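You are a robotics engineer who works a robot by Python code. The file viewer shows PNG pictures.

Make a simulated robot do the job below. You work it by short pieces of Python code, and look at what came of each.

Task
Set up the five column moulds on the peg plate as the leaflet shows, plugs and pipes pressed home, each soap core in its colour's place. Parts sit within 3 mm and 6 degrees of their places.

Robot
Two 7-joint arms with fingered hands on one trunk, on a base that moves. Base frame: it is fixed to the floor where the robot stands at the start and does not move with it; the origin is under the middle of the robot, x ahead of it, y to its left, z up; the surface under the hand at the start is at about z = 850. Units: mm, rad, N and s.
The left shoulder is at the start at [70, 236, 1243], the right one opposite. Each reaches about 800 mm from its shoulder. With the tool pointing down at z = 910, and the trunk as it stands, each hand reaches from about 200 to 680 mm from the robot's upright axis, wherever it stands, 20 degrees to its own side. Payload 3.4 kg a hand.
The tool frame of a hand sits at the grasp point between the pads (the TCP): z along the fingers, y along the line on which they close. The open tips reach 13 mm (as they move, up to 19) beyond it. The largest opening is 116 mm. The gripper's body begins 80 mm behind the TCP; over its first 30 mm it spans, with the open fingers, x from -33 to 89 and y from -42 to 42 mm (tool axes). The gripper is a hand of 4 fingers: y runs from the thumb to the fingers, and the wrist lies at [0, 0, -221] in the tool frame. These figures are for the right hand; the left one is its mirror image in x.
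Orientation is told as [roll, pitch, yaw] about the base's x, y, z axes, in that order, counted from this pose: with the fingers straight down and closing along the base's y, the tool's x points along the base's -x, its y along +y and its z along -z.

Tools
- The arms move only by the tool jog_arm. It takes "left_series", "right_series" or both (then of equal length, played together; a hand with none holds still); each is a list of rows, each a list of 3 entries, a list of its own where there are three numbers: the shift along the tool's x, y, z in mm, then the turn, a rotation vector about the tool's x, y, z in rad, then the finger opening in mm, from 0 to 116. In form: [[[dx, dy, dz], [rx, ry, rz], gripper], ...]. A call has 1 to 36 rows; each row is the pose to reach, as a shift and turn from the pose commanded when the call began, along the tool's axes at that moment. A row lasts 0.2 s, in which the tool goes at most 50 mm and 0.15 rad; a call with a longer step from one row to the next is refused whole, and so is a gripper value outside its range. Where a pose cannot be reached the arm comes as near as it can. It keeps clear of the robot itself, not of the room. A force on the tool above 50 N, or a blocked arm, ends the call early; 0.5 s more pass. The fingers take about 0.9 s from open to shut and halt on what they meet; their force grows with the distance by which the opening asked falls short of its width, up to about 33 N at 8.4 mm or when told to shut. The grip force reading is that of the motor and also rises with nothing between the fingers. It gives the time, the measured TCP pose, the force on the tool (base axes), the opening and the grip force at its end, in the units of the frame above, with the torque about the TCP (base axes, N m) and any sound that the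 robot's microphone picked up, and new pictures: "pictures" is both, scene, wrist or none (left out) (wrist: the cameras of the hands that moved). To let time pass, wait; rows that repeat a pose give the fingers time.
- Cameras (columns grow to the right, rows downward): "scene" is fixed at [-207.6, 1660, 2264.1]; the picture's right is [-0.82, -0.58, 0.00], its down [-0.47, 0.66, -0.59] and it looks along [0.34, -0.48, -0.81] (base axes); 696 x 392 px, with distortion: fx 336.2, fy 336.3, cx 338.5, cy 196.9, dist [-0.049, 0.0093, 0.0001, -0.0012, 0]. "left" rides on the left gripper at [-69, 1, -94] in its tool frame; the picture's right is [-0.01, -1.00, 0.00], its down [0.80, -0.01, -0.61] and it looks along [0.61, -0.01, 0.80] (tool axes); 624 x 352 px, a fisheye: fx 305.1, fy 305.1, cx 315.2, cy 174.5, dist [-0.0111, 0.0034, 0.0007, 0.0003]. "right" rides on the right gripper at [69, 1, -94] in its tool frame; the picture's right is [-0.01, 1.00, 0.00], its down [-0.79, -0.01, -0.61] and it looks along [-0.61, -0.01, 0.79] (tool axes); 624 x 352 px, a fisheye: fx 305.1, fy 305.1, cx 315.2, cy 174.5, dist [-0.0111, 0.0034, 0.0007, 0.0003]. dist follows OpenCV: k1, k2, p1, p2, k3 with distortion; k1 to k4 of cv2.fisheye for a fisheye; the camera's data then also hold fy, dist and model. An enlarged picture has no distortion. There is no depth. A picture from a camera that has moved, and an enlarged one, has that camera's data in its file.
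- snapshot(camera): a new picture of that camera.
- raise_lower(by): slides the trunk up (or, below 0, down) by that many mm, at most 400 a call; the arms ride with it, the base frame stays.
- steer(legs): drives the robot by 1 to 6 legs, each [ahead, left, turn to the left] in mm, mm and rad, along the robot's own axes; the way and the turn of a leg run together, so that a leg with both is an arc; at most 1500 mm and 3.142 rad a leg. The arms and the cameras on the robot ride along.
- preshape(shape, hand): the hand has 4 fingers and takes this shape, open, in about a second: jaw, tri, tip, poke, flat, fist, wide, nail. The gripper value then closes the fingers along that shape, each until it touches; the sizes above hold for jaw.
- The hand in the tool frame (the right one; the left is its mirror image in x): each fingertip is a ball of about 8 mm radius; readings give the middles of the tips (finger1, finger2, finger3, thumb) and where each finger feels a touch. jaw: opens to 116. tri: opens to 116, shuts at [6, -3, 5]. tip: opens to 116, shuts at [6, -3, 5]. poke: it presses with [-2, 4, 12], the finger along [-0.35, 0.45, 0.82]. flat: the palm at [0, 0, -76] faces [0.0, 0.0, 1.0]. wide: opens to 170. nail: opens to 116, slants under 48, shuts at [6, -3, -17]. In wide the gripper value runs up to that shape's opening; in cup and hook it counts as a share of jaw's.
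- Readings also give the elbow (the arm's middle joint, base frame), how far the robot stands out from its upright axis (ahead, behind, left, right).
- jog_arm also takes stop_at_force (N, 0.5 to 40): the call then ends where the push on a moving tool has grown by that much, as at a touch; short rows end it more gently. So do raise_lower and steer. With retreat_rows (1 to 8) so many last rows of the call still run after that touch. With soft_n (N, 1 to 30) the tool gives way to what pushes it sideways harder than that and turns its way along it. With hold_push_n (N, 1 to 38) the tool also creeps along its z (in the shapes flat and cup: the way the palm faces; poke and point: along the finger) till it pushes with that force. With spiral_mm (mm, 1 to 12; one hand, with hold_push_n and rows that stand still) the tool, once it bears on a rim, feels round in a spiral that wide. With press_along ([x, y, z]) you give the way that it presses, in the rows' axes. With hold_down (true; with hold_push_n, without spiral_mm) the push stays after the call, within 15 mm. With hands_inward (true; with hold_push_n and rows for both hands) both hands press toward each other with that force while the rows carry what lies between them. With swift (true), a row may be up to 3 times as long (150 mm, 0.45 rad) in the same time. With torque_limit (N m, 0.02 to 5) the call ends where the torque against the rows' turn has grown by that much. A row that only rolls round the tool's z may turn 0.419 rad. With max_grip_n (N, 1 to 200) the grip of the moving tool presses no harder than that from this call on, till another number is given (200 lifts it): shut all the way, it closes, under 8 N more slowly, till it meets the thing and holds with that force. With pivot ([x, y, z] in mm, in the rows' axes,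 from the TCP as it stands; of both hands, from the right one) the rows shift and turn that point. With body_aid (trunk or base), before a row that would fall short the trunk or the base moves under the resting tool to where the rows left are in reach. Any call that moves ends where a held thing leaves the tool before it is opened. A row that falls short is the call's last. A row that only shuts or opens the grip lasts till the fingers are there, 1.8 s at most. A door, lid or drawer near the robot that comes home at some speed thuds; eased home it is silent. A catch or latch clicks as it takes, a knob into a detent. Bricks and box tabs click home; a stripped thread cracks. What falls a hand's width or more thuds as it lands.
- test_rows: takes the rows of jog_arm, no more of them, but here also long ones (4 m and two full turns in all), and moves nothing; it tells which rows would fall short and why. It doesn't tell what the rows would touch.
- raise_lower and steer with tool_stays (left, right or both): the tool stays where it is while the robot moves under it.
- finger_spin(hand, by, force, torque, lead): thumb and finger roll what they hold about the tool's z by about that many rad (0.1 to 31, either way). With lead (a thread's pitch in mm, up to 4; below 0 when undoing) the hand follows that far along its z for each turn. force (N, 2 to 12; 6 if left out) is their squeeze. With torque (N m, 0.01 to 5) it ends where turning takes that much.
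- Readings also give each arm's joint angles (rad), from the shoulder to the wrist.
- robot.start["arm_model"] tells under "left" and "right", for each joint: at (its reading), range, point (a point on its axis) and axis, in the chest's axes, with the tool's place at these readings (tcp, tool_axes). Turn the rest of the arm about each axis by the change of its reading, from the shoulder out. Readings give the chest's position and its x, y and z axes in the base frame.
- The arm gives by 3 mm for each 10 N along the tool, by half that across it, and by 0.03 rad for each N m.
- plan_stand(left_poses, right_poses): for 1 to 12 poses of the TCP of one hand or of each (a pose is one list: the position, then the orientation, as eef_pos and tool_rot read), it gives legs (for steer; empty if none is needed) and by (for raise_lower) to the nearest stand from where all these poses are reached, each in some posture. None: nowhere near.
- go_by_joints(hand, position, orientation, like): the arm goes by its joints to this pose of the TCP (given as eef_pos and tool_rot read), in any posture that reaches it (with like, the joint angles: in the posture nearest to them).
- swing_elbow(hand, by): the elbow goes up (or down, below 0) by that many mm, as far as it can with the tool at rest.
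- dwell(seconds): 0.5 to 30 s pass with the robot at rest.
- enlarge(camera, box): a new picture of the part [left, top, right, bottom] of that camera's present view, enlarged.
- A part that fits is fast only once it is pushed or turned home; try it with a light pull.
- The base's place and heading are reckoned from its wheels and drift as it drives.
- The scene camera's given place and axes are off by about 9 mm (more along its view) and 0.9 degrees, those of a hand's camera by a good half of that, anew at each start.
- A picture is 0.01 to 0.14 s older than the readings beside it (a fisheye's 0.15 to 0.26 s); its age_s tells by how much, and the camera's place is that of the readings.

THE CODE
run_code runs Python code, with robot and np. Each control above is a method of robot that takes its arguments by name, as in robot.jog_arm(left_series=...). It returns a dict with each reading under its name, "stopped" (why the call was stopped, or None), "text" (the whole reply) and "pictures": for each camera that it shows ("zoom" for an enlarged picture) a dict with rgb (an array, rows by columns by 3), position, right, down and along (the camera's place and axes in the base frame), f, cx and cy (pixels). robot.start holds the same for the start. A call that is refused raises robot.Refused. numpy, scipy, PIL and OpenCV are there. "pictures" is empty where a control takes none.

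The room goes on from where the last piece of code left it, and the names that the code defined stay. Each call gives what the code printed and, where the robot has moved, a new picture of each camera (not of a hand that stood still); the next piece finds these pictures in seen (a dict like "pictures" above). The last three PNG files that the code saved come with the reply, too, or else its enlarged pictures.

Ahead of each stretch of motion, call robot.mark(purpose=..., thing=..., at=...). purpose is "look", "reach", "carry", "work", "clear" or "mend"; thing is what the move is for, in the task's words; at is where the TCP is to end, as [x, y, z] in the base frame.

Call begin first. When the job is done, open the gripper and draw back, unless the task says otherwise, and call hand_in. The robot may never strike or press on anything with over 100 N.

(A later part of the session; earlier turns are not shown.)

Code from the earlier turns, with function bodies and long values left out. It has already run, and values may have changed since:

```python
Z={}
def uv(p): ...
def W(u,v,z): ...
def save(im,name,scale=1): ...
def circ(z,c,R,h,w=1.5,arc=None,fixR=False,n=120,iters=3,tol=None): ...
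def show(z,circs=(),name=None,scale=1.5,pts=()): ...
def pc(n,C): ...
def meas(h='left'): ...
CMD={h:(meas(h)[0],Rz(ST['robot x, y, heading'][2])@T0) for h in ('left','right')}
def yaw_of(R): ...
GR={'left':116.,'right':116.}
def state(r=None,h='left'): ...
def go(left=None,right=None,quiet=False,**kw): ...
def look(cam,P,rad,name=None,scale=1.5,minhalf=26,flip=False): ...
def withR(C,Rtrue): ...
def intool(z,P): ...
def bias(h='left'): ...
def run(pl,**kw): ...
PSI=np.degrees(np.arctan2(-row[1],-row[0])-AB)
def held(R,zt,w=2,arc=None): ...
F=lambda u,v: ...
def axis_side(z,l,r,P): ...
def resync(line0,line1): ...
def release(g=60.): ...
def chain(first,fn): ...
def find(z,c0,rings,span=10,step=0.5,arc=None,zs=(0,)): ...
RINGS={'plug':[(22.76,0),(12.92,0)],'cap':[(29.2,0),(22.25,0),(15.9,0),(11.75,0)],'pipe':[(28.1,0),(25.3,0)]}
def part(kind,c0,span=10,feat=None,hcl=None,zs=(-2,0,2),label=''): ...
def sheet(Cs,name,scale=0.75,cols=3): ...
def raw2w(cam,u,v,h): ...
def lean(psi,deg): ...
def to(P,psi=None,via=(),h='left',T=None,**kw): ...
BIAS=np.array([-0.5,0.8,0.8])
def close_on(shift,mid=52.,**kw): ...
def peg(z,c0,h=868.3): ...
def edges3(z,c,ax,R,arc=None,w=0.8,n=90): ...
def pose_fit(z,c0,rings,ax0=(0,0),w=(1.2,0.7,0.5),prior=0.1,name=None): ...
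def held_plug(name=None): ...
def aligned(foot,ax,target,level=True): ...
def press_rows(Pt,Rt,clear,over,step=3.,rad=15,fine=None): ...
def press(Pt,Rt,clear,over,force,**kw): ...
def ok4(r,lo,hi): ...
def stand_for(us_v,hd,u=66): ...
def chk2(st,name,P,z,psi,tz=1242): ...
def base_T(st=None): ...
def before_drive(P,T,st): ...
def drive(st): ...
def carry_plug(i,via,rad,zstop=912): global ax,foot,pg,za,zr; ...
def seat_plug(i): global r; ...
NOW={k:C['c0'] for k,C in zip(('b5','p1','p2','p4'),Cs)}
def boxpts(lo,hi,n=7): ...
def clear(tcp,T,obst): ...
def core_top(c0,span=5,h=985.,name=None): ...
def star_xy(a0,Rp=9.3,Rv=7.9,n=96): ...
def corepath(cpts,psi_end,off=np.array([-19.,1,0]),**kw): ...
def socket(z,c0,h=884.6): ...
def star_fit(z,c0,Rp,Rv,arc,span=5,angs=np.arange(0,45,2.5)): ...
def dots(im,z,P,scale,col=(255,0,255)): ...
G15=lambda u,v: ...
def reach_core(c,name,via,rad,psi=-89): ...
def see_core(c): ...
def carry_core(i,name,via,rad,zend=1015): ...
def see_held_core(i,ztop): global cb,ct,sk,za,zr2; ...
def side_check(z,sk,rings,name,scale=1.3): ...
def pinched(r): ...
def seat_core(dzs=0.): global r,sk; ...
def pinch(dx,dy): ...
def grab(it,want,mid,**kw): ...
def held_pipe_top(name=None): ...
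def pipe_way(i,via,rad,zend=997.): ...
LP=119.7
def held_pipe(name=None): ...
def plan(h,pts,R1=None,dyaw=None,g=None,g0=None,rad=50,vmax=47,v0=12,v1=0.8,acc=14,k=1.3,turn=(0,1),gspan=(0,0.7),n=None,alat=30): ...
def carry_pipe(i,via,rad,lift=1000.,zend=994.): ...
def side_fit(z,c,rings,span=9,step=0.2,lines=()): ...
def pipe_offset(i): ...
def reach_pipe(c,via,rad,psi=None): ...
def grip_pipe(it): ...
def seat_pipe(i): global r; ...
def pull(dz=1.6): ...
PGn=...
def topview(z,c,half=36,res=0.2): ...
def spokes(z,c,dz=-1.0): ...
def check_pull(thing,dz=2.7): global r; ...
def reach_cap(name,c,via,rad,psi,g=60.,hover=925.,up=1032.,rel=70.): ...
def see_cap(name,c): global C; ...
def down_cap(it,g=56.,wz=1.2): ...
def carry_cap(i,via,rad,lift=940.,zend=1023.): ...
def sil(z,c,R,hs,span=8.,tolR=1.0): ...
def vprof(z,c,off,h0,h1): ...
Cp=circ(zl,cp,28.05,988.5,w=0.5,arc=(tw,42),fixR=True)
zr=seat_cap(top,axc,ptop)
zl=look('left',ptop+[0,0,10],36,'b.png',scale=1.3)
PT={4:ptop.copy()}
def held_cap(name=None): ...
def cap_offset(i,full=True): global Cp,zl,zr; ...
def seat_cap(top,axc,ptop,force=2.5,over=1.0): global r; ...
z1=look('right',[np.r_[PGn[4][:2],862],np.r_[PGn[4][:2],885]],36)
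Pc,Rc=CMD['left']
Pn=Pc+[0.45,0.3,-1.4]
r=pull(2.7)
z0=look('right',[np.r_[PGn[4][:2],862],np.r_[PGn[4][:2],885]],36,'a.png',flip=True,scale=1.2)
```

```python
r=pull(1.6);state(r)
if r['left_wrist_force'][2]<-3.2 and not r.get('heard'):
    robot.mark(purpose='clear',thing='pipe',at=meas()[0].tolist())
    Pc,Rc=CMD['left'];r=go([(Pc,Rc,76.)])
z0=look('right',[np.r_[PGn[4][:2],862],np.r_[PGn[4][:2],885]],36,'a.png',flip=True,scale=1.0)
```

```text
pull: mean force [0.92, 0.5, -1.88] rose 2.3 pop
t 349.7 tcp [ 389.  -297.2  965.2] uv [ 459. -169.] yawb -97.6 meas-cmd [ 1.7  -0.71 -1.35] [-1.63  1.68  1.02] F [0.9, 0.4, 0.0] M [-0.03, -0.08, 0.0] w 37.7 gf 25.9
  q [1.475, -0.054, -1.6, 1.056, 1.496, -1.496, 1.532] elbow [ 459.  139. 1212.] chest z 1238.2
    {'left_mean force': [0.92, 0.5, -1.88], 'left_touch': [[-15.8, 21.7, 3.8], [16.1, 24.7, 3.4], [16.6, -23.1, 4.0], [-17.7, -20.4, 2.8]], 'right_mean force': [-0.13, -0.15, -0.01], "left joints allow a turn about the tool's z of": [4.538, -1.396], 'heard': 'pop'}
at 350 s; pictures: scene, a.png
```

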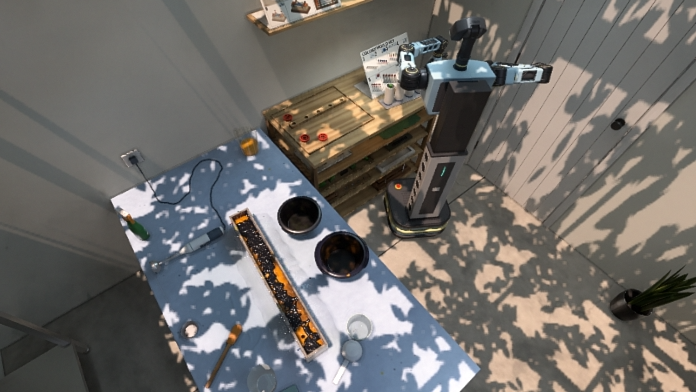

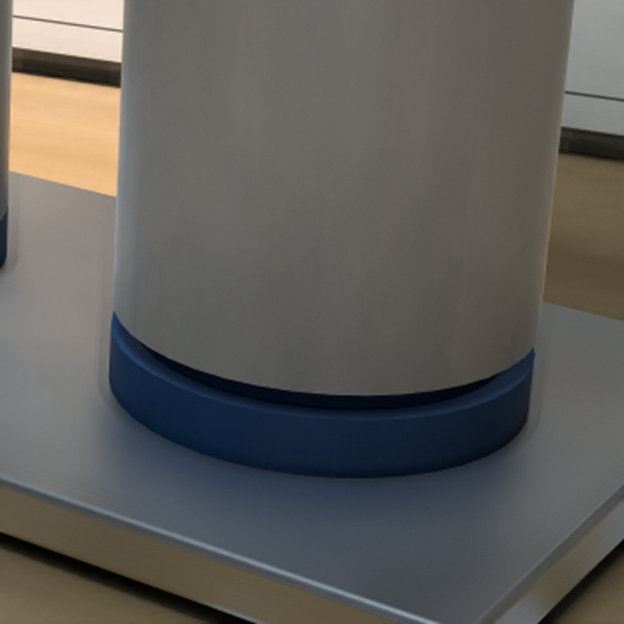

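```python
C=part('cap',np.r_[PT[4][:2],1000],6,label='cap on P5');sp=spokes(C['z'],C['cR'],dz=-1.5);print(sp,'want',PSI%120)
d=((PSI-sp[0])+60)%120-60;print('turn by',d);d=float(np.clip(d,-12,12))
Pc,Rc=CMD['left'];P1=Pc+[0,0,23.]
pl=plan('left',[P1],dyaw=np.radians(d),turn=(0.45,1),vmax=6,v0=4,v1=2)
robot.mark(purpose='mend',thing='pipe',at=(P1+BIAS).tolist());r=run(pl)
def held_foot():
    P,R=meas();tw=np.degrees(yaw_of(R));zt=look('left',P+[0,0,35],36)
    c0=find(zt,P+[0,0,35],RINGS['cap'][:2],4,0.4,zs=(-3,-1.5,0,1.5,3))
    top,_=pose_fit(zt,c0,[(29.1,0,None),(22.25,0,None)],prior=0.01)
    zb=look('left',top-[0,0,LP+15],38)
    cb=find(zb,top-[0,0,LP+10.8],[(28.05,0)],6,0.3,arc=(tw,62));Cb=circ(zb,cb,28.05,cb[2],w=0.7,arc=(tw,62),fixR=True);cb=Cb['c']
    ax=(top-cb)/np.linalg.norm(top-cb)
    print('  cap top',intool(zt,top),'foot',intool(zb,cb),'frac %.2f'%Cb['frac'],'tilt',np.degrees(ax[:2]))
    return cb,ax,zb,Cb
cb,ax,zb,Cb=held_foot();tp=pipe_offset(4);print(tp)
```

```text
cap on P5 at given height [ 390.25 -295.54 1000.  ] uv [ 460.1 -167.3] | by radius [ 389.78 -296.68 1000.97] rms 0.09 frac 0.77
(110, 1.5) want 22.45010043931893
turn by 32.45010043931893
t 351.4 tcp [ 388.9 -296.4  988.4] uv [ 459. -168.] yawb -85.6 meas-cmd [ 1.6   0.09 -1.15] [1.42 2.59 0.58] F [-0.5, 0.2, -0.9] M [-0.03, 0.0, 0.01] w 37.6 gf 26.6
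  q [1.503, -0.045, -1.562, 1.073, 1.504, -1.545, 1.747] elbow [ 459.  141. 1218.] chest z 1238.3
    {'left_touch': [[-16.8, 21.7, 4.3], [16.0, 23.9, 4.0], [16.1, -23.7, 4.2], [-16.8, -19.9, 3.3]], "left joints allow a turn about the tool's z of": [4.712, -1.222]}
centre [ 388.98 -295.24 1024.72] tilt deg [0.14 0.08] inliers 0.96
  cap top [  1.53   0.62 -36.52] foot [ 0.6   0.58 93.98] frac 0.98 tilt [0.03 0.33]
flange foot (array([ 389.38, -297.59,  861.05]), 'R 28.05 rms 0.04 frac 1.00')
left alone [ 0.48 -1.61 -9.62] side view adds -0.1 across, 1.38 in height -> offset [ 0.47 -1.71]
[ 389.37 -297.69  883.22]
at 351 s; pictures: scene, left, a.png, b.png
```

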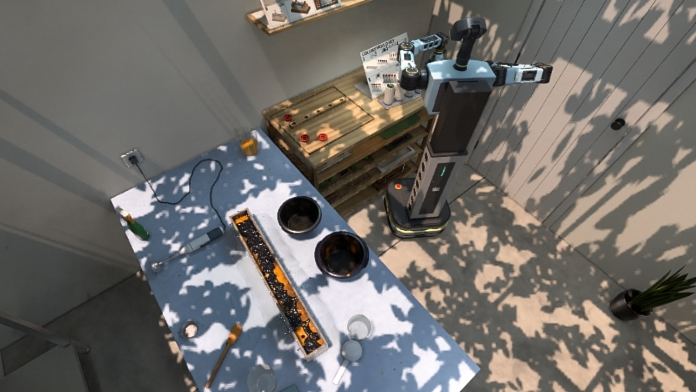

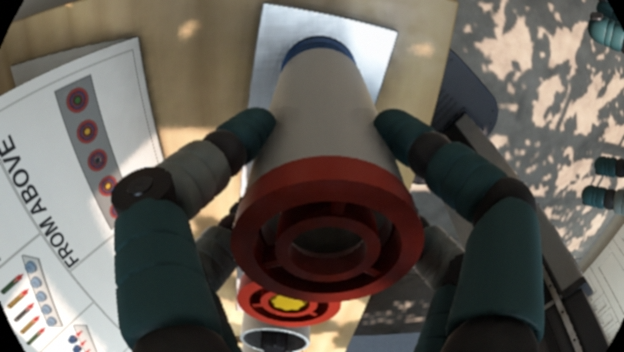

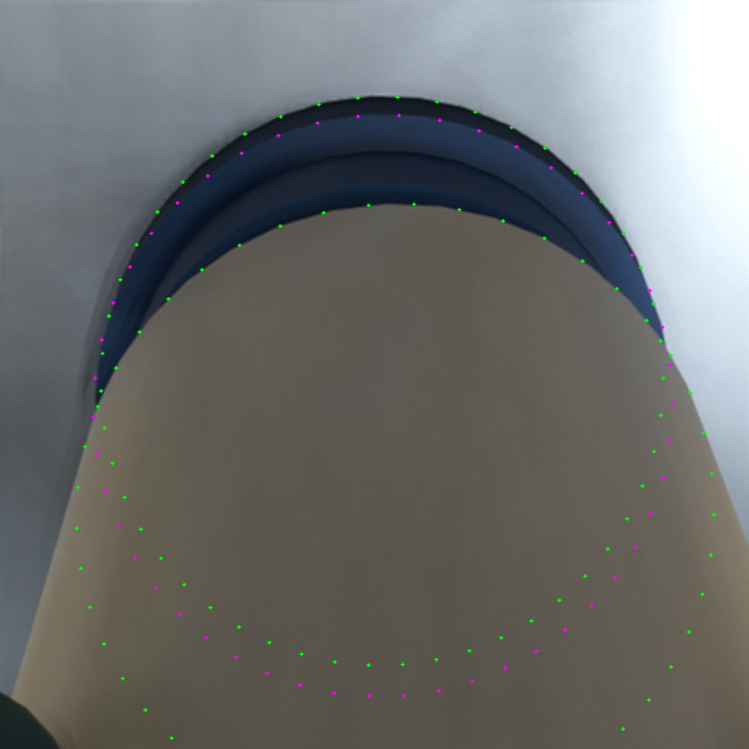

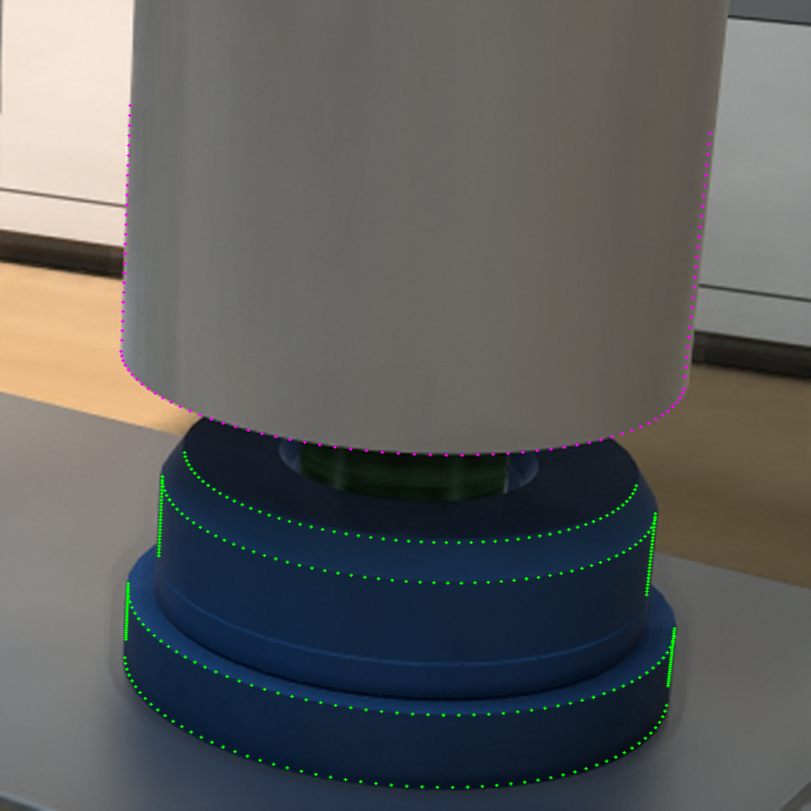

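```python
Pt,Rt=aligned(cb,ax,tp-[0,0,15.8],level=False);z0=meas()[0][2];want=CMD['left'][0][2]-Pt[2]
robot.mark(purpose='mend',thing='pipe',at=(Pt+BIAS).tolist())
g=GR['left'];pl=[(CMD['left'][0]*0.4+0.6*(Pt+[0,0,want])-[0,0,3],Rt,g),(Pt+[0,0,20],Rt,g)]+[(Pt+[0,0,s],Rt,g) for s in (16,12,8,5,2,-1,-4,-7,-9.5)]
r=run(pl,stop_at_force=24,max_grip_n=200)
if r is not None and r['stopped']: resync(Pt+[0,0,50],Pt)
print('went',z0-meas()[0][2],'of',want,r.get('heard'))
look('right',[np.r_[PGn[4][:2],862],np.r_[PGn[4][:2],1000]],36,'a.png',flip=True,scale=1.6)
zq=look('left',np.r_[PT[4][:2],999],36,'b.png',scale=1.0)
```

```text
t 354.1 tcp [ 389.4 -297.2  961.3] uv [ 460. -169.] yawb -85.6 meas-cmd [1.63 0.99 8.05] [-5.4   4.14  1.57] F [0.7, 1.7, 19.8] M [0.1, -0.13, -0.04] w 37.6 gf 32.7
  q [1.452, -0.066, -1.597, 1.023, 1.48, -1.485, 1.721] elbow [ 455.  134. 1211.] chest z 1241.3
    {'left_touch': [[-15.3, 21.5, 3.9], [16.6, 24.5, 4.1], [15.6, -23.4, 4.1], [-16.7, -19.9, 2.5]], "left joints allow a turn about the tool's z of": [4.712, -1.222], 'heard': 'snap'}
went 27.100000000000023 of 26.798438617674947 snap
at 354 s; pictures: scene, left, a.png, b.png
```

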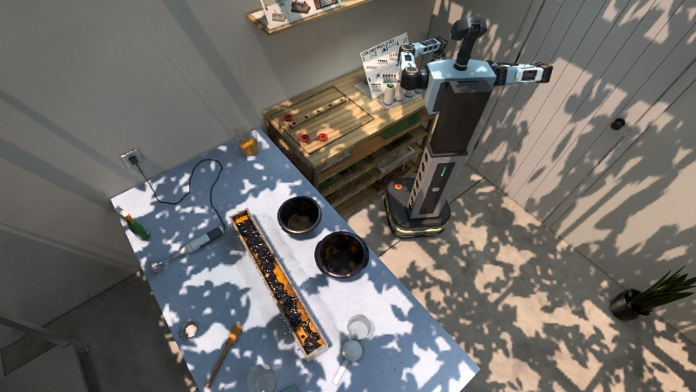

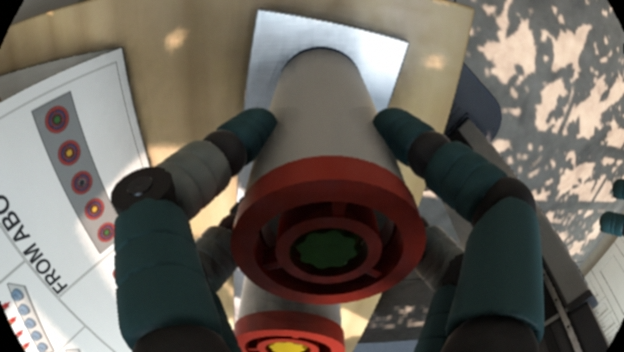

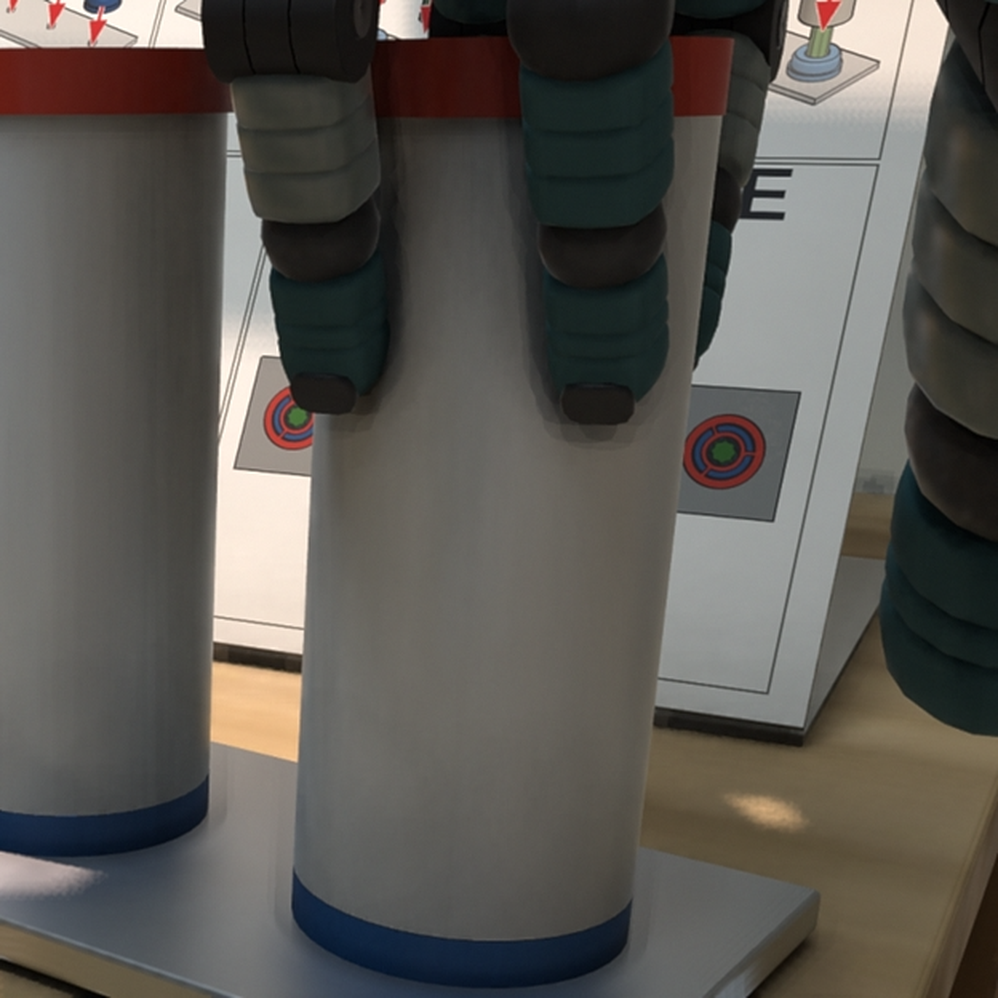

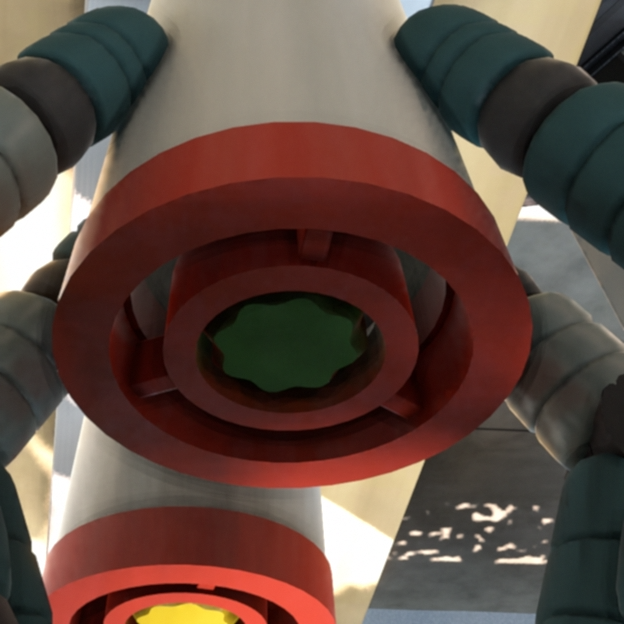

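```python
robot.mark(purpose='work',thing='pipe',at=meas()[0].tolist())
r=pull(2.2);print(r['left_wrist_force'],r['left_moment'])
for k in range(3):
    if r.get('heard') or min(r['left_mean force'][2],r['left_wrist_force'][2])<-3.0: break
    r=pull(0.7);print(r['left_wrist_force'],r['left_moment'])
state(r)
z0=look('right',[np.r_[PGn[4][:2],862],np.r_[PGn[4][:2],885]],36,'a.png',flip=True,scale=1.0)
```

```text
pull: mean force [-0.7, 2.58, 0.85] rose -0.2 None
[-1.1, 3.0, -3.9] [0.01, -0.11, -0.03]
t 354.8 tcp [ 390.2 -297.6  961.1] uv [ 461. -169.] yawb -85.7 meas-cmd [ 2.34  0.39 -2.86] [ 0.45  2.81 -1.42] F [-1.1, 3.0, -3.9] M [0.01, -0.11, -0.03] w 37.8 gf 33.1
  q [1.456, -0.061, -1.593, 1.038, 1.48, -1.494, 1.728] elbow [ 459.  135. 1209.] chest z 1241.0
    {'left_mean force': [-0.7, 2.58, 0.85], 'left_touch': [[-16.2, 21.2, 3.7], [15.7, 23.8, 4.2], [15.9, -23.4, 3.8], [-16.5, -20.5, 3.1]], 'right_mean force': [0.05, 0.06, -0.23], "left joints allow a turn about the tool's z of": [4.712, -1.222]}
at 355 s; pictures: scene, a.png
```

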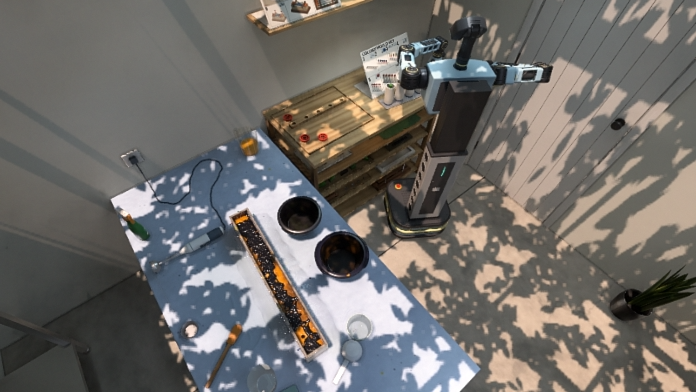

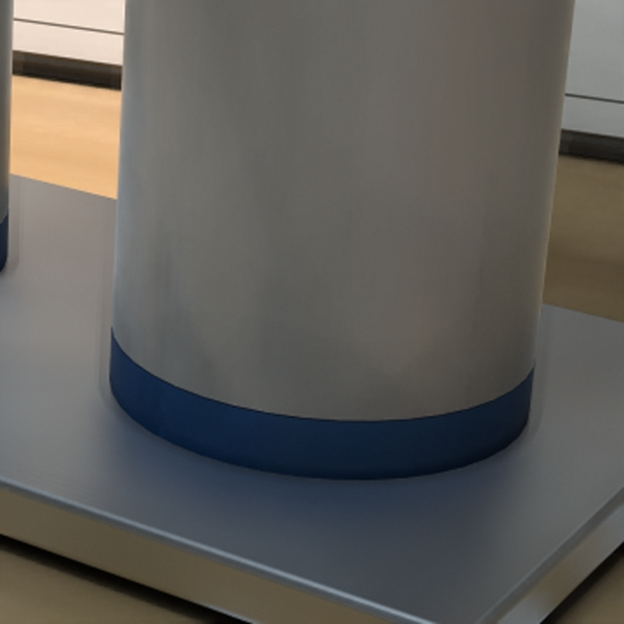

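```python
Pc,Rc=CMD['left'];P1=Pc+[-0.2,0.55,-1.6]
robot.mark(purpose='clear',thing='pipe',at=(P1+BIAS).tolist())
r=go([(P1,Rc,0.),(P1,Rc,0.),(P1,Rc,76.)]);print(r.get('heard'))
C=part('cap',np.r_[PT[4][:2],998],6,label='cap on P5');print(intool(C['z'],C['cR']))
save(topview(C['z'],C['cR'],res=0.1),'a.png');Z['P5foot_latched']=look('right',[np.r_[PGn[4][:2],862],np.r_[PGn[4][:2],885]],36,'b.png',flip=True,scale=1.0)
```

```text
t 356.6 tcp [ 389.7 -297.9  961. ] uv [ 460. -170.] yawb -85.7 meas-cmd [ 2.04 -0.46 -1.36] [-1.81  6.4  -0.44] F [0.2, 0.1, 0.0] M [0.0, 0.01, -0.02] w 75.7 gf 0.1
  q [1.452, -0.056, -1.592, 1.042, 1.478, -1.491, 1.73] elbow [ 458.  139. 1208.] chest z 1241.4
    {'left_mean force': [0.11, -0.41, 0.22], 'right_mean force': [0.13, -0.19, 0.02], "left joints allow a turn about the tool's z of": [4.712, -1.222]}
None
cap on P5 at given height [ 389.81 -294.89  998.  ] uv [ 459.5 -166.8] | by radius [ 389.63 -295.98  998.86] rms 0.07 frac 0.98
[  1.23   0.36 -37.31]
at 357 s; pictures: scene, left, a.png, b.png
```

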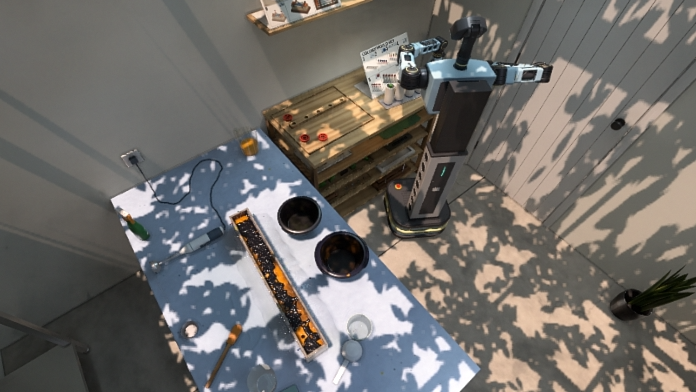

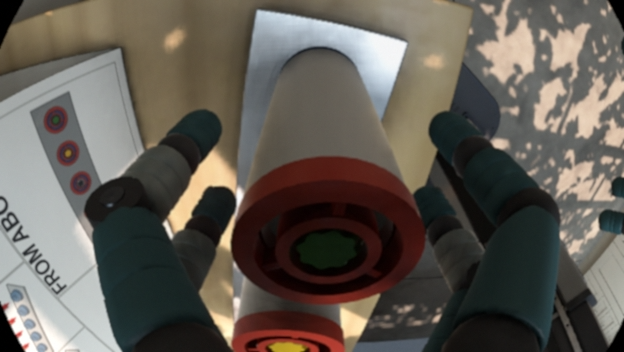

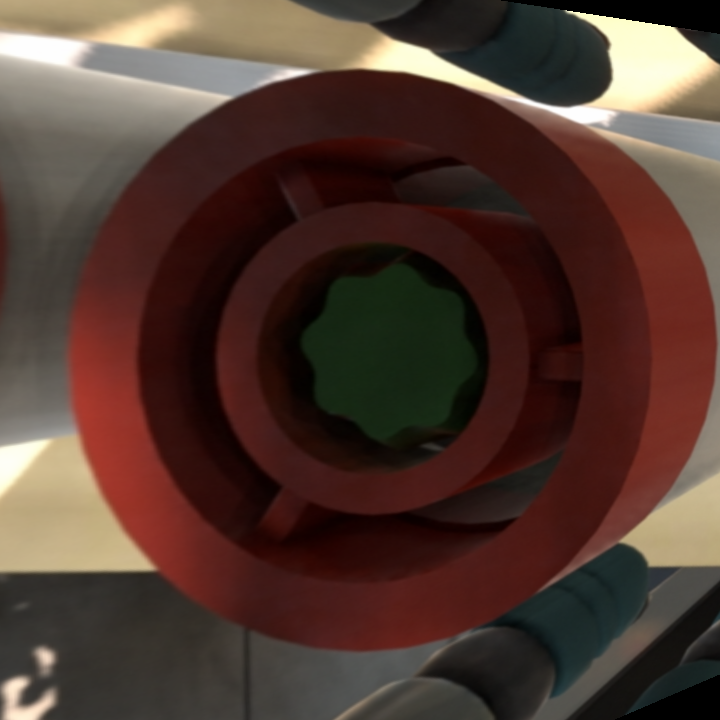

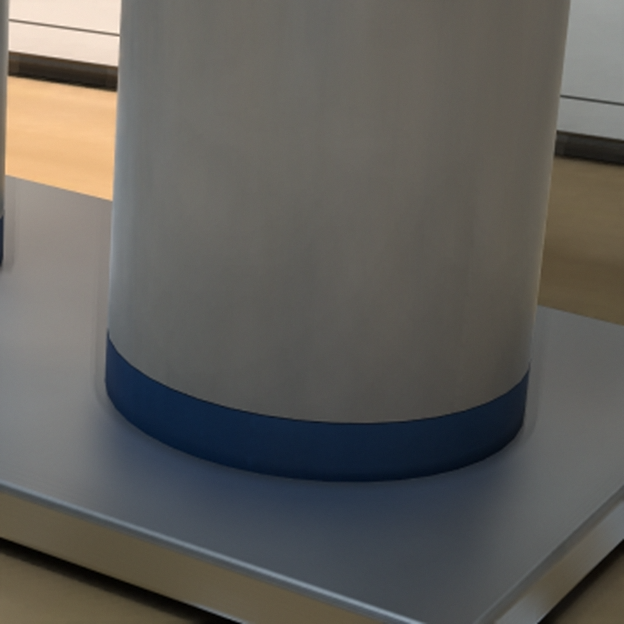

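```python
def reach_cap(name,c,via,rad,psi,g=62.,hover=925.,up=1040.,dyaw=None,turn=(0.15,0.85)):
    P=CMD['left'][0]+BIAS;tgt=np.r_[c[:2],hover]
    pl=to(tgt,psi=psi,via=[np.r_[P[:2],up]]+via,rad=[20]+rad,turn=turn,v0=10,g=g,gspan=(0.4,0.9),dyaw=dyaw)
    print(len(pl));print(np.array([uv(p[0]) for p in pl]).round(0).tolist())
    robot.mark(purpose='reach',thing='red cap',at=np.r_[c[:2],875].tolist());r=run(pl)
    if r is None: return None
    print('heard',r.get('heard'))
    return see_cap(name,c)
c=NOW['r2']
it=reach_cap('r2',c,[W(530,300,1040),W(488,690,990)],[120,40],11)
```

```text
26
[[458.0, -170.0, 979.0], [458.0, -170.0, 1010.0], [459.0, -164.0, 1035.0], [463.0, -137.0, 1039.0], [470.0, -96.0, 1039.0], [477.0, -50.0, 1039.0], [484.0, -3.0, 1039.0], [491.0, 43.0, 1039.0], [498.0, 90.0, 1039.0], [505.0, 136.0, 1039.0], [513.0, 182.0, 1039.0], [519.0, 229.0, 1039.0], [522.0, 276.0, 1037.0], [523.0, 323.0, 1034.0], [522.0, 370.0, 1030.0], [518.0, 416.0, 1024.0], [513.0, 462.0, 1018.0], [508.0, 509.0, 1012.0], [503.0, 555.0, 1006.0], [498.0, 601.0, 1000.0], [493.0, 648.0, 995.0], [489.0, 684.0, 978.0], [487.0, 697.0, 950.0], [487.0, 700.0, 932.0], [487.0, 701.0, 926.0], [486.0, 701.0, 924.0]]
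t 363.1 tcp [669.6 526.5 919.6] uv [484. 701.] yawb 11.0 meas-cmd [-2.1 -0.1 -4.6] [0.98 9.16 2.47] F [-0.2, -0.2, 1.0] M [-0.01, 0.0, 0.03] w 61.2 gf 0.0
  q [1.607, 2.358, -1.866, 1.508, 1.564, -1.307, 1.466] elbow [ 214.  588. 1220.] chest z 1238.0
    {"left joints allow a turn about the tool's z of": [4.363, -1.571]}
heard None
r2 at given height [673.63 527.14 874.  ] uv [488.1 702.4] | by radius [673.6  527.14 873.93] rms 0.05 frac 0.93
centre [673.5  527.13 873.77] tilt deg [-0.07 -0.1 ] inliers 0.97
in tool [-4.29  0.57 45.78] [-4.2   0.55 45.95] spoke (12, 3.9)
at 363 s; pictures: scene, left, a.png
```

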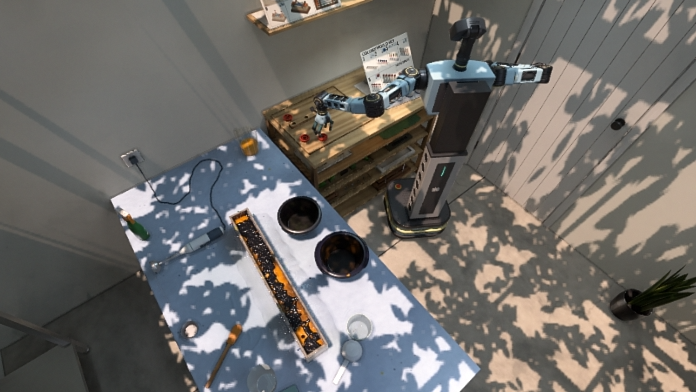

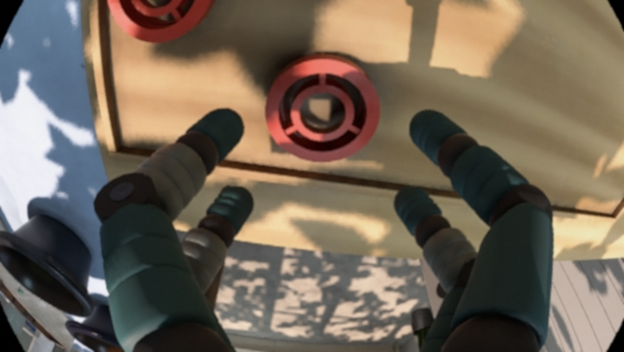

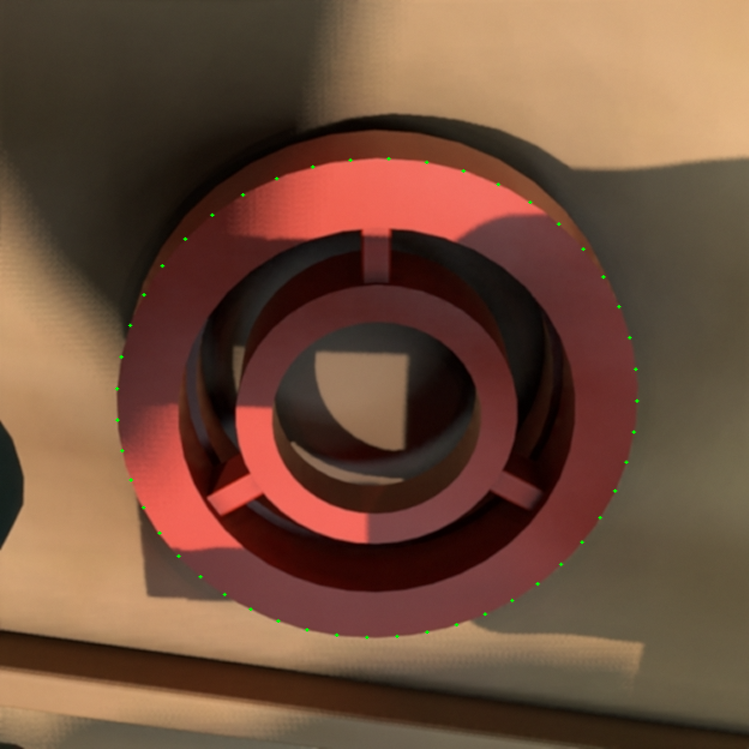

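```python
def cap_offset(i):
    global Cp,zl,zr
    P,R_=meas();tw=np.degrees(yaw_of(R_));es=R_[:,1]*[1,1,0]
    zl=look('left',[P-[0,0,1],np.r_[PGn[i][:2],975]],36)
    c0=find(zl,P+[0,0,1],RINGS['cap'][:2],4,0.4,zs=(-3,-1.5,0,1.5,3))
    top,axc=pose_fit(zl,c0,[(29.1,0,None),(22.25,0,None)],prior=0.1);print('cap in tool',intool(zl,top))
    c=np.r_[PGn[i][:2],988.5]
    cp=find(zl,c,[(28.05,0),(25.25,0)],7,0.2,arc=(tw,30));Cp=circ(zl,cp,28.05,988.5,w=0.5,arc=(tw,36),fixR=True);pc('pipe top',Cp)
    dl=top-Cp['c'];print('left: by the rim, cap-pipe',dl)
    show(zl,[(top,29.1),Cp,(Cp['c'],25.25)],'a.png',1.2)
    zr=look('right',[top,np.r_[PGn[i][:2],985]],38);im=show(zr,[],None,1.2)
    dp,Rp,e1,pts=sil(zr,c,28.05,np.arange(983,987,.5),tolR=0.5);im=dots(im,zr,pts,1.2)
    hp=vprof(zr,c+dp*e1,28.05,982,994);ht=top[2]
    dsg,Rsg,_,pts=sil(zr,c,Rp*24.75/28.05,np.arange(ht-14,ht-11.4,.5),tolR=0.3);im=dots(im,zr,pts,1.2)
    dc,Rc_,_,pts=sil(zr,c,10.5,np.arange(990.,992.6,.5),span=5);im=dots(im,zr,pts,1.2)
    print('side: pipe %.2f (R %.2f) spigot %.2f (R %.2f) core %.2f (R %.2f) e1'%(dp,Rp,dsg,Rsg,dc,Rc_),e1.round(2),'pipe top',hp,'cap edges',vprof(zr,top,29.1,ht-22,ht+4))
    save(im[::-1,::-1],'b.png')
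    print('along e1: left %.2f side %.2f'%(dl@e1,(dsg-dp)*28.05/Rp))
    return top,axc,Cp['c'].copy(),e1
robot.mark(purpose='reach',thing='red cap',at=np.r_[C['cR'][:2],875].tolist())
r=grab(it,[-0.5,0.4,-0.3],56,max_grip_n=6)
top,axc=held_cap()
if ok4(r,37,44) and all(t is not None for t in r['left_touch']):
    r=carry_cap(2,[W(525,330,1042)],[110],lift=935.,zend=1021.)
    if r is not None: top,axc,ptop,e1=cap_offset(2)
```

```text
t 365.6 tcp [671.9 526.3 874.2] uv [487. 701.] yawb 11.0 meas-cmd [-3.59  0.04 -3.92] [0.98 9.16 2.47] F [0.1, -0.1, -1.1] M [0.01, -0.02, 0.0] w 39.5 gf 5.7
  q [1.674, 2.302, -2.021, 1.429, 1.555, -1.199, 1.457] elbow [ 227.  589. 1211.] chest z 1238.0
    {'left_touch': [[-14.9, 22.7, 4.8], [15.7, 23.6, 5.2], [15.1, -22.5, 4.8], [-15.0, -21.8, 4.5]], "left joints allow a turn about the tool's z of": [4.363, -1.571]}
centre [672.43 525.47 872.68] tilt deg [0.02 0.18] inliers 0.94
cap in tool [0.1  0.44 0.05]
25
[[490.0, 702.0, 890.0], [490.0, 702.0, 912.0], [491.0, 692.0, 934.0], [494.0, 664.0, 945.0], [498.0, 625.0, 956.0], [501.0, 586.0, 967.0], [505.0, 551.0, 977.0], [508.0, 519.0, 987.0], [511.0, 488.0, 996.0], [514.0, 457.0, 1005.0], [516.0, 427.0, 1013.0], [519.0, 396.0, 1021.0], [520.0, 364.0, 1028.0], [520.0, 331.0, 1033.0], [518.0, 295.0, 1038.0], [515.0, 255.0, 1040.0], [510.0, 211.0, 1041.0], [505.0, 167.0, 1041.0], [499.0, 123.0, 1041.0], [493.0, 79.0, 1041.0], [488.0, 41.0, 1041.0], [485.0, 16.0, 1034.0], [483.0, 4.0, 1025.0], [483.0, 0.0, 1021.0], [483.0, -1.0, 1020.0]]
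t 371.9 tcp [ 462.  -143.3 1018.5] uv [484.  -1.] yawb -97.4 meas-cmd [ 1.2  0.1 -1.7] [1.29 8.03 4.  ] F [0.0, 0.4, -1.2] M [-0.04, -0.05, -0.01] w 39.7 gf 5.8
  q [1.548, 0.611, -1.541, 1.859, 1.562, -1.583, 1.67] elbow [ 525.  305. 1235.] chest z 1239.6
    {'left_touch': [[-15.7, 23.0, 5.0], [15.3, 24.0, 4.5], [15.9, -21.5, 4.2], [-16.5, -22.2, 3.6]], "left joints allow a turn about the tool's z of": [4.538, -1.222]}
centre [ 462.16 -144.55 1020.07] tilt deg [0.69 0.39] inliers 0.92
cap in tool [-0.08  0.69 -0.77]
pipe top (array([ 460.  , -142.86,  988.5 ]), 'R 28.05 rms 0.04 frac 1.00')
left: by the rim, cap-pipe [ 2.17 -1.69 31.57]
side: pipe 0.90 (R 28.25) spigot 3.60 (R 24.98) core 1.00 (R 10.95) e1 [ 0.4  -0.92  0.  ] pipe top [(np.float64(988.1), np.float32(20.2))] cap edges [(np.float64(1000.37), np.float32(34.9)), (np.float64(1001.62), np.float32(12.0)), (np.float64(1007.47), np.float32(4.6)), (np.float64(1009.82), np.float32(4.9)), (np.float64(1021.02), np.float32(12.0))]
along e1: left 2.42 side 2.68
at 372 s; pictures: scene, left, a.png, b.png
```

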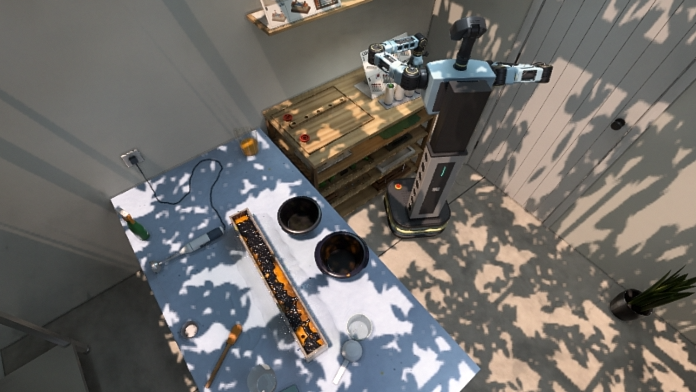

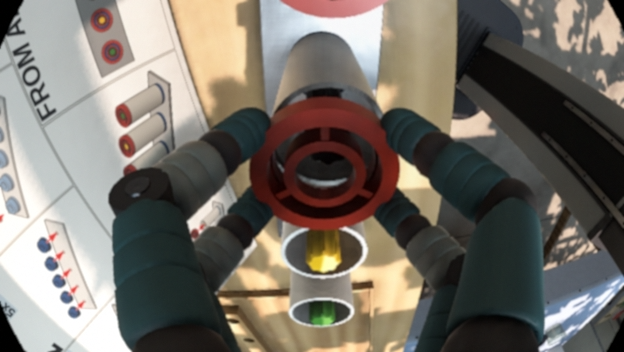

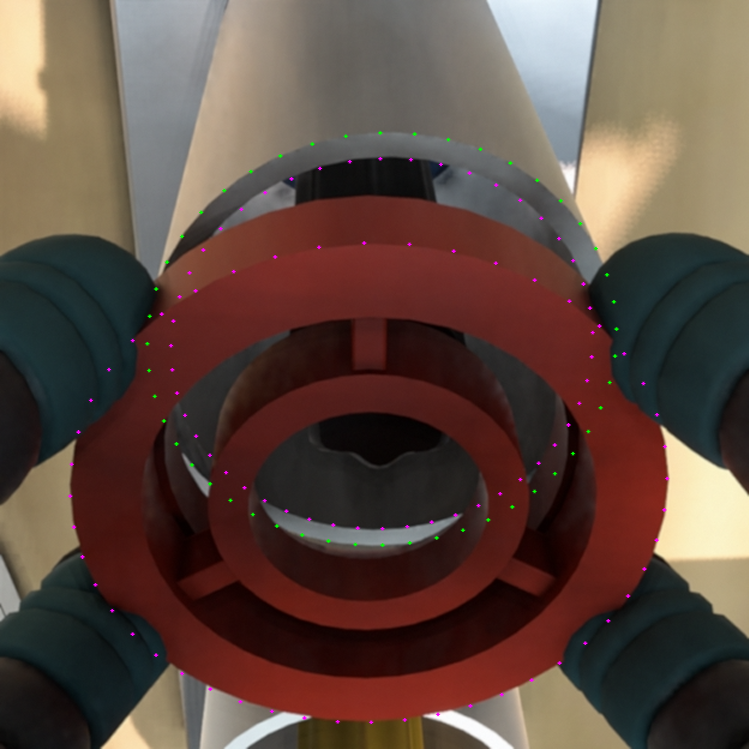

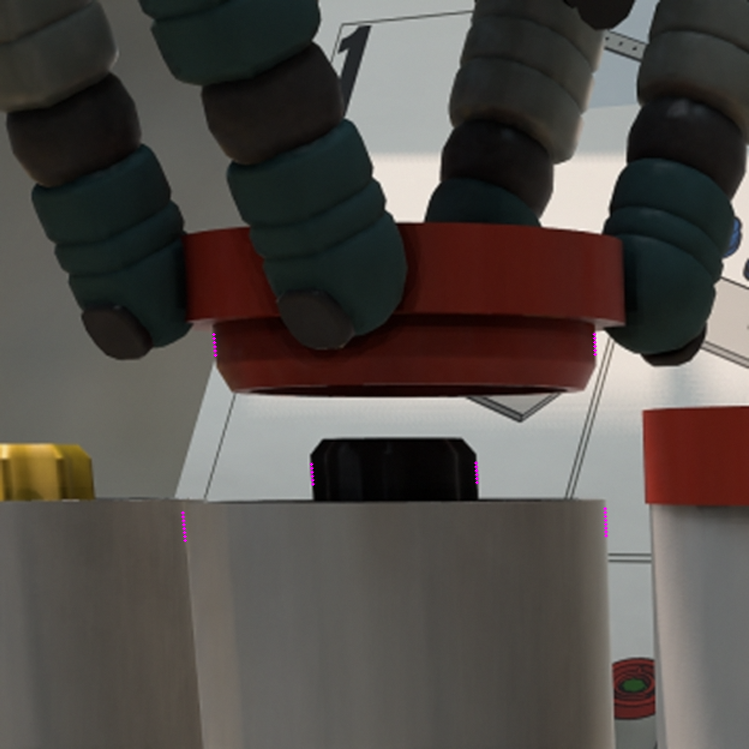

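```python
def seat_cap(top,axc,ptop,force=2.5,over=2.6):
    global r
    Pt,Rt=aligned(top,axc,np.array(ptop)+[0,0,10.5],level=np.degrees(np.linalg.norm(axc[:2]))>1.5);z0=meas()[0][2];want=CMD['left'][0][2]-Pt[2]
    robot.mark(purpose='carry',thing='red cap',at=(Pt+BIAS).tolist())
    g=GR['left'];pl=plan('left',[Pt+[0,0,17],Pt+[0,0,12]],R1=Rt,rad=5,vmax=5,v0=5,v1=5,turn=(0,0.7))+[(Pt+[0,0,s],Rt,g) for s in (8.5,5.5,2.5,0,-over*0.65,-over)]
    r=run(pl,stop_at_force=force)
    if r is not None and r['stopped']: resync(Pt+[0,0,50],Pt)
    print('went',z0-meas()[0][2],'of',want,'heard',r.get('heard'))
    look('right',[np.r_[ptop[:2],985],np.r_[ptop[:2],1000]],40,'a.png',flip=True,scale=1.3);look('left',ptop+[0,0,10],36,'b.png',scale=1.0)
ptop=np.r_[top[:2]-[2.1,-1.85],988.5];PT[2]=ptop.copy()
seat_cap(top,axc,ptop)
```

```text
t 373.7 tcp [ 460.4 -141.4 1002.5] uv [482.   1.] yawb -97.4 meas-cmd [1.7  0.15 5.97] [1.29 8.03 4.  ] F [0.3, -0.5, -0.3] M [0.04, 0.02, 0.0] w 39.7 gf 6.5
  q [1.518, 0.611, -1.559, 1.866, 1.529, -1.559, 1.677] elbow [ 523.  307. 1227.] chest z 1239.6
  STOP stopped in row 6 (left hand): the force on the tool changed by as much as was asked; the commanded pose now lies on the row's line, as far along as the tool got {'left_touch': [[-14.7, 23.2, 5.7], [15.5, 24.3, 3.1], [14.3, -21.8, 4.4], [-16.4, -22.4, 3.4]], "left joints allow a turn about the tool's z of": [4.538, -1.222], 'stopped in row 6 (left hand)': "the force on the tool changed by as much as was asked; the commanded pose now lies on the row's line, as far along as the tool got"}
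went 16.0 of 21.06744757012916 heard None
at 374 s; pictures: scene, left, a.png, b.png
```

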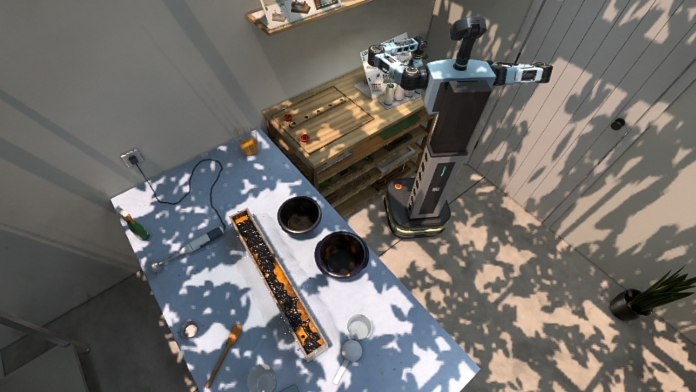

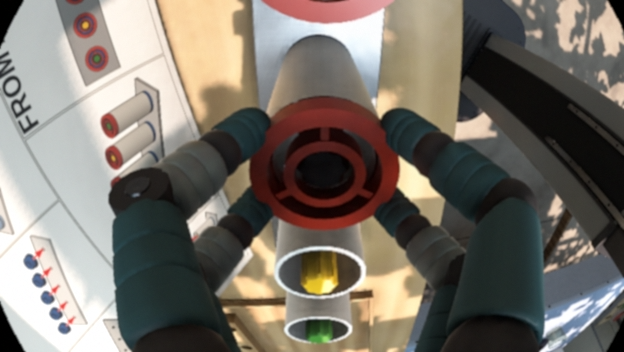

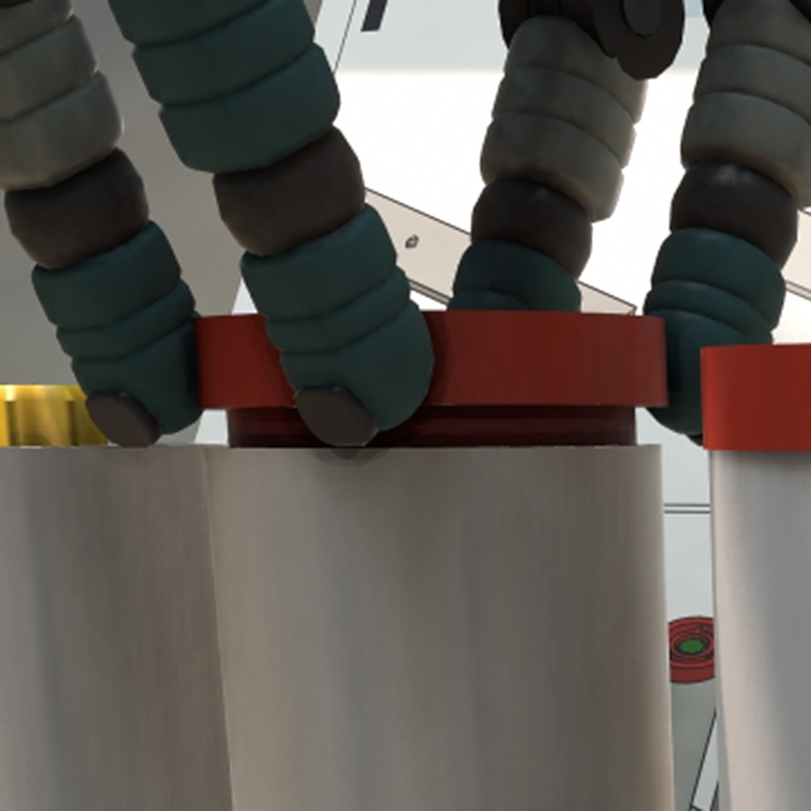

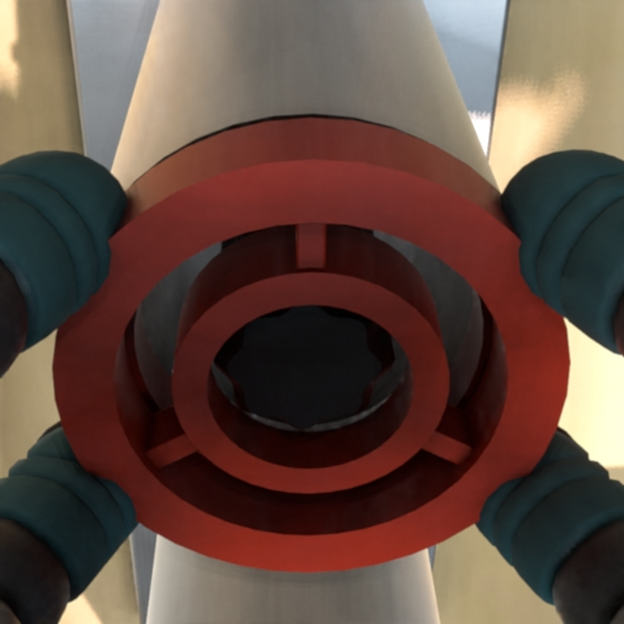

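```python
def finish_cap(i,gap,force=3.5):
    global r
    Pc,Rc=CMD['left'];n=max(2,int(np.ceil(gap/1.8)));P1=Pc-[0,0,gap]
    r=go([(Pc-[0,0,gap*k/n],Rc,0.) for k in range(1,n+1)],stop_at_force=force)
    if r['stopped']: resync(P1+[0,0,50],P1)
    print('heard',r.get('heard'));look('right',[np.r_[PGn[i][:2],985],np.r_[PGn[i][:2],1000]],40,'a.png',flip=True,scale=1.3)
finish_cap(2,5.2)
```

```text
t 374.7 tcp [ 460.6 -141.7  998.7] uv [482.   0.] yawb -97.4 meas-cmd [ 1.9  -0.15  2.2 ] [1.29 8.03 5.  ] F [-0.1, 1.4, -0.1] M [0.01, 0.0, -0.01] w 39.8 gf 5.7
  q [1.51, 0.611, -1.564, 1.864, 1.518, -1.552, 1.676] elbow [ 522.  305. 1226.] chest z 1239.6
    {'left_touch': [[-14.7, 23.3, 4.2], [14.5, 23.8, 4.4], [15.1, -23.4, 4.0], [-14.3, -22.3, 4.5]], "left joints allow a turn about the tool's z of": [4.538, -1.222]}
heard None
at 375 s; pictures: scene, left, a.png
```

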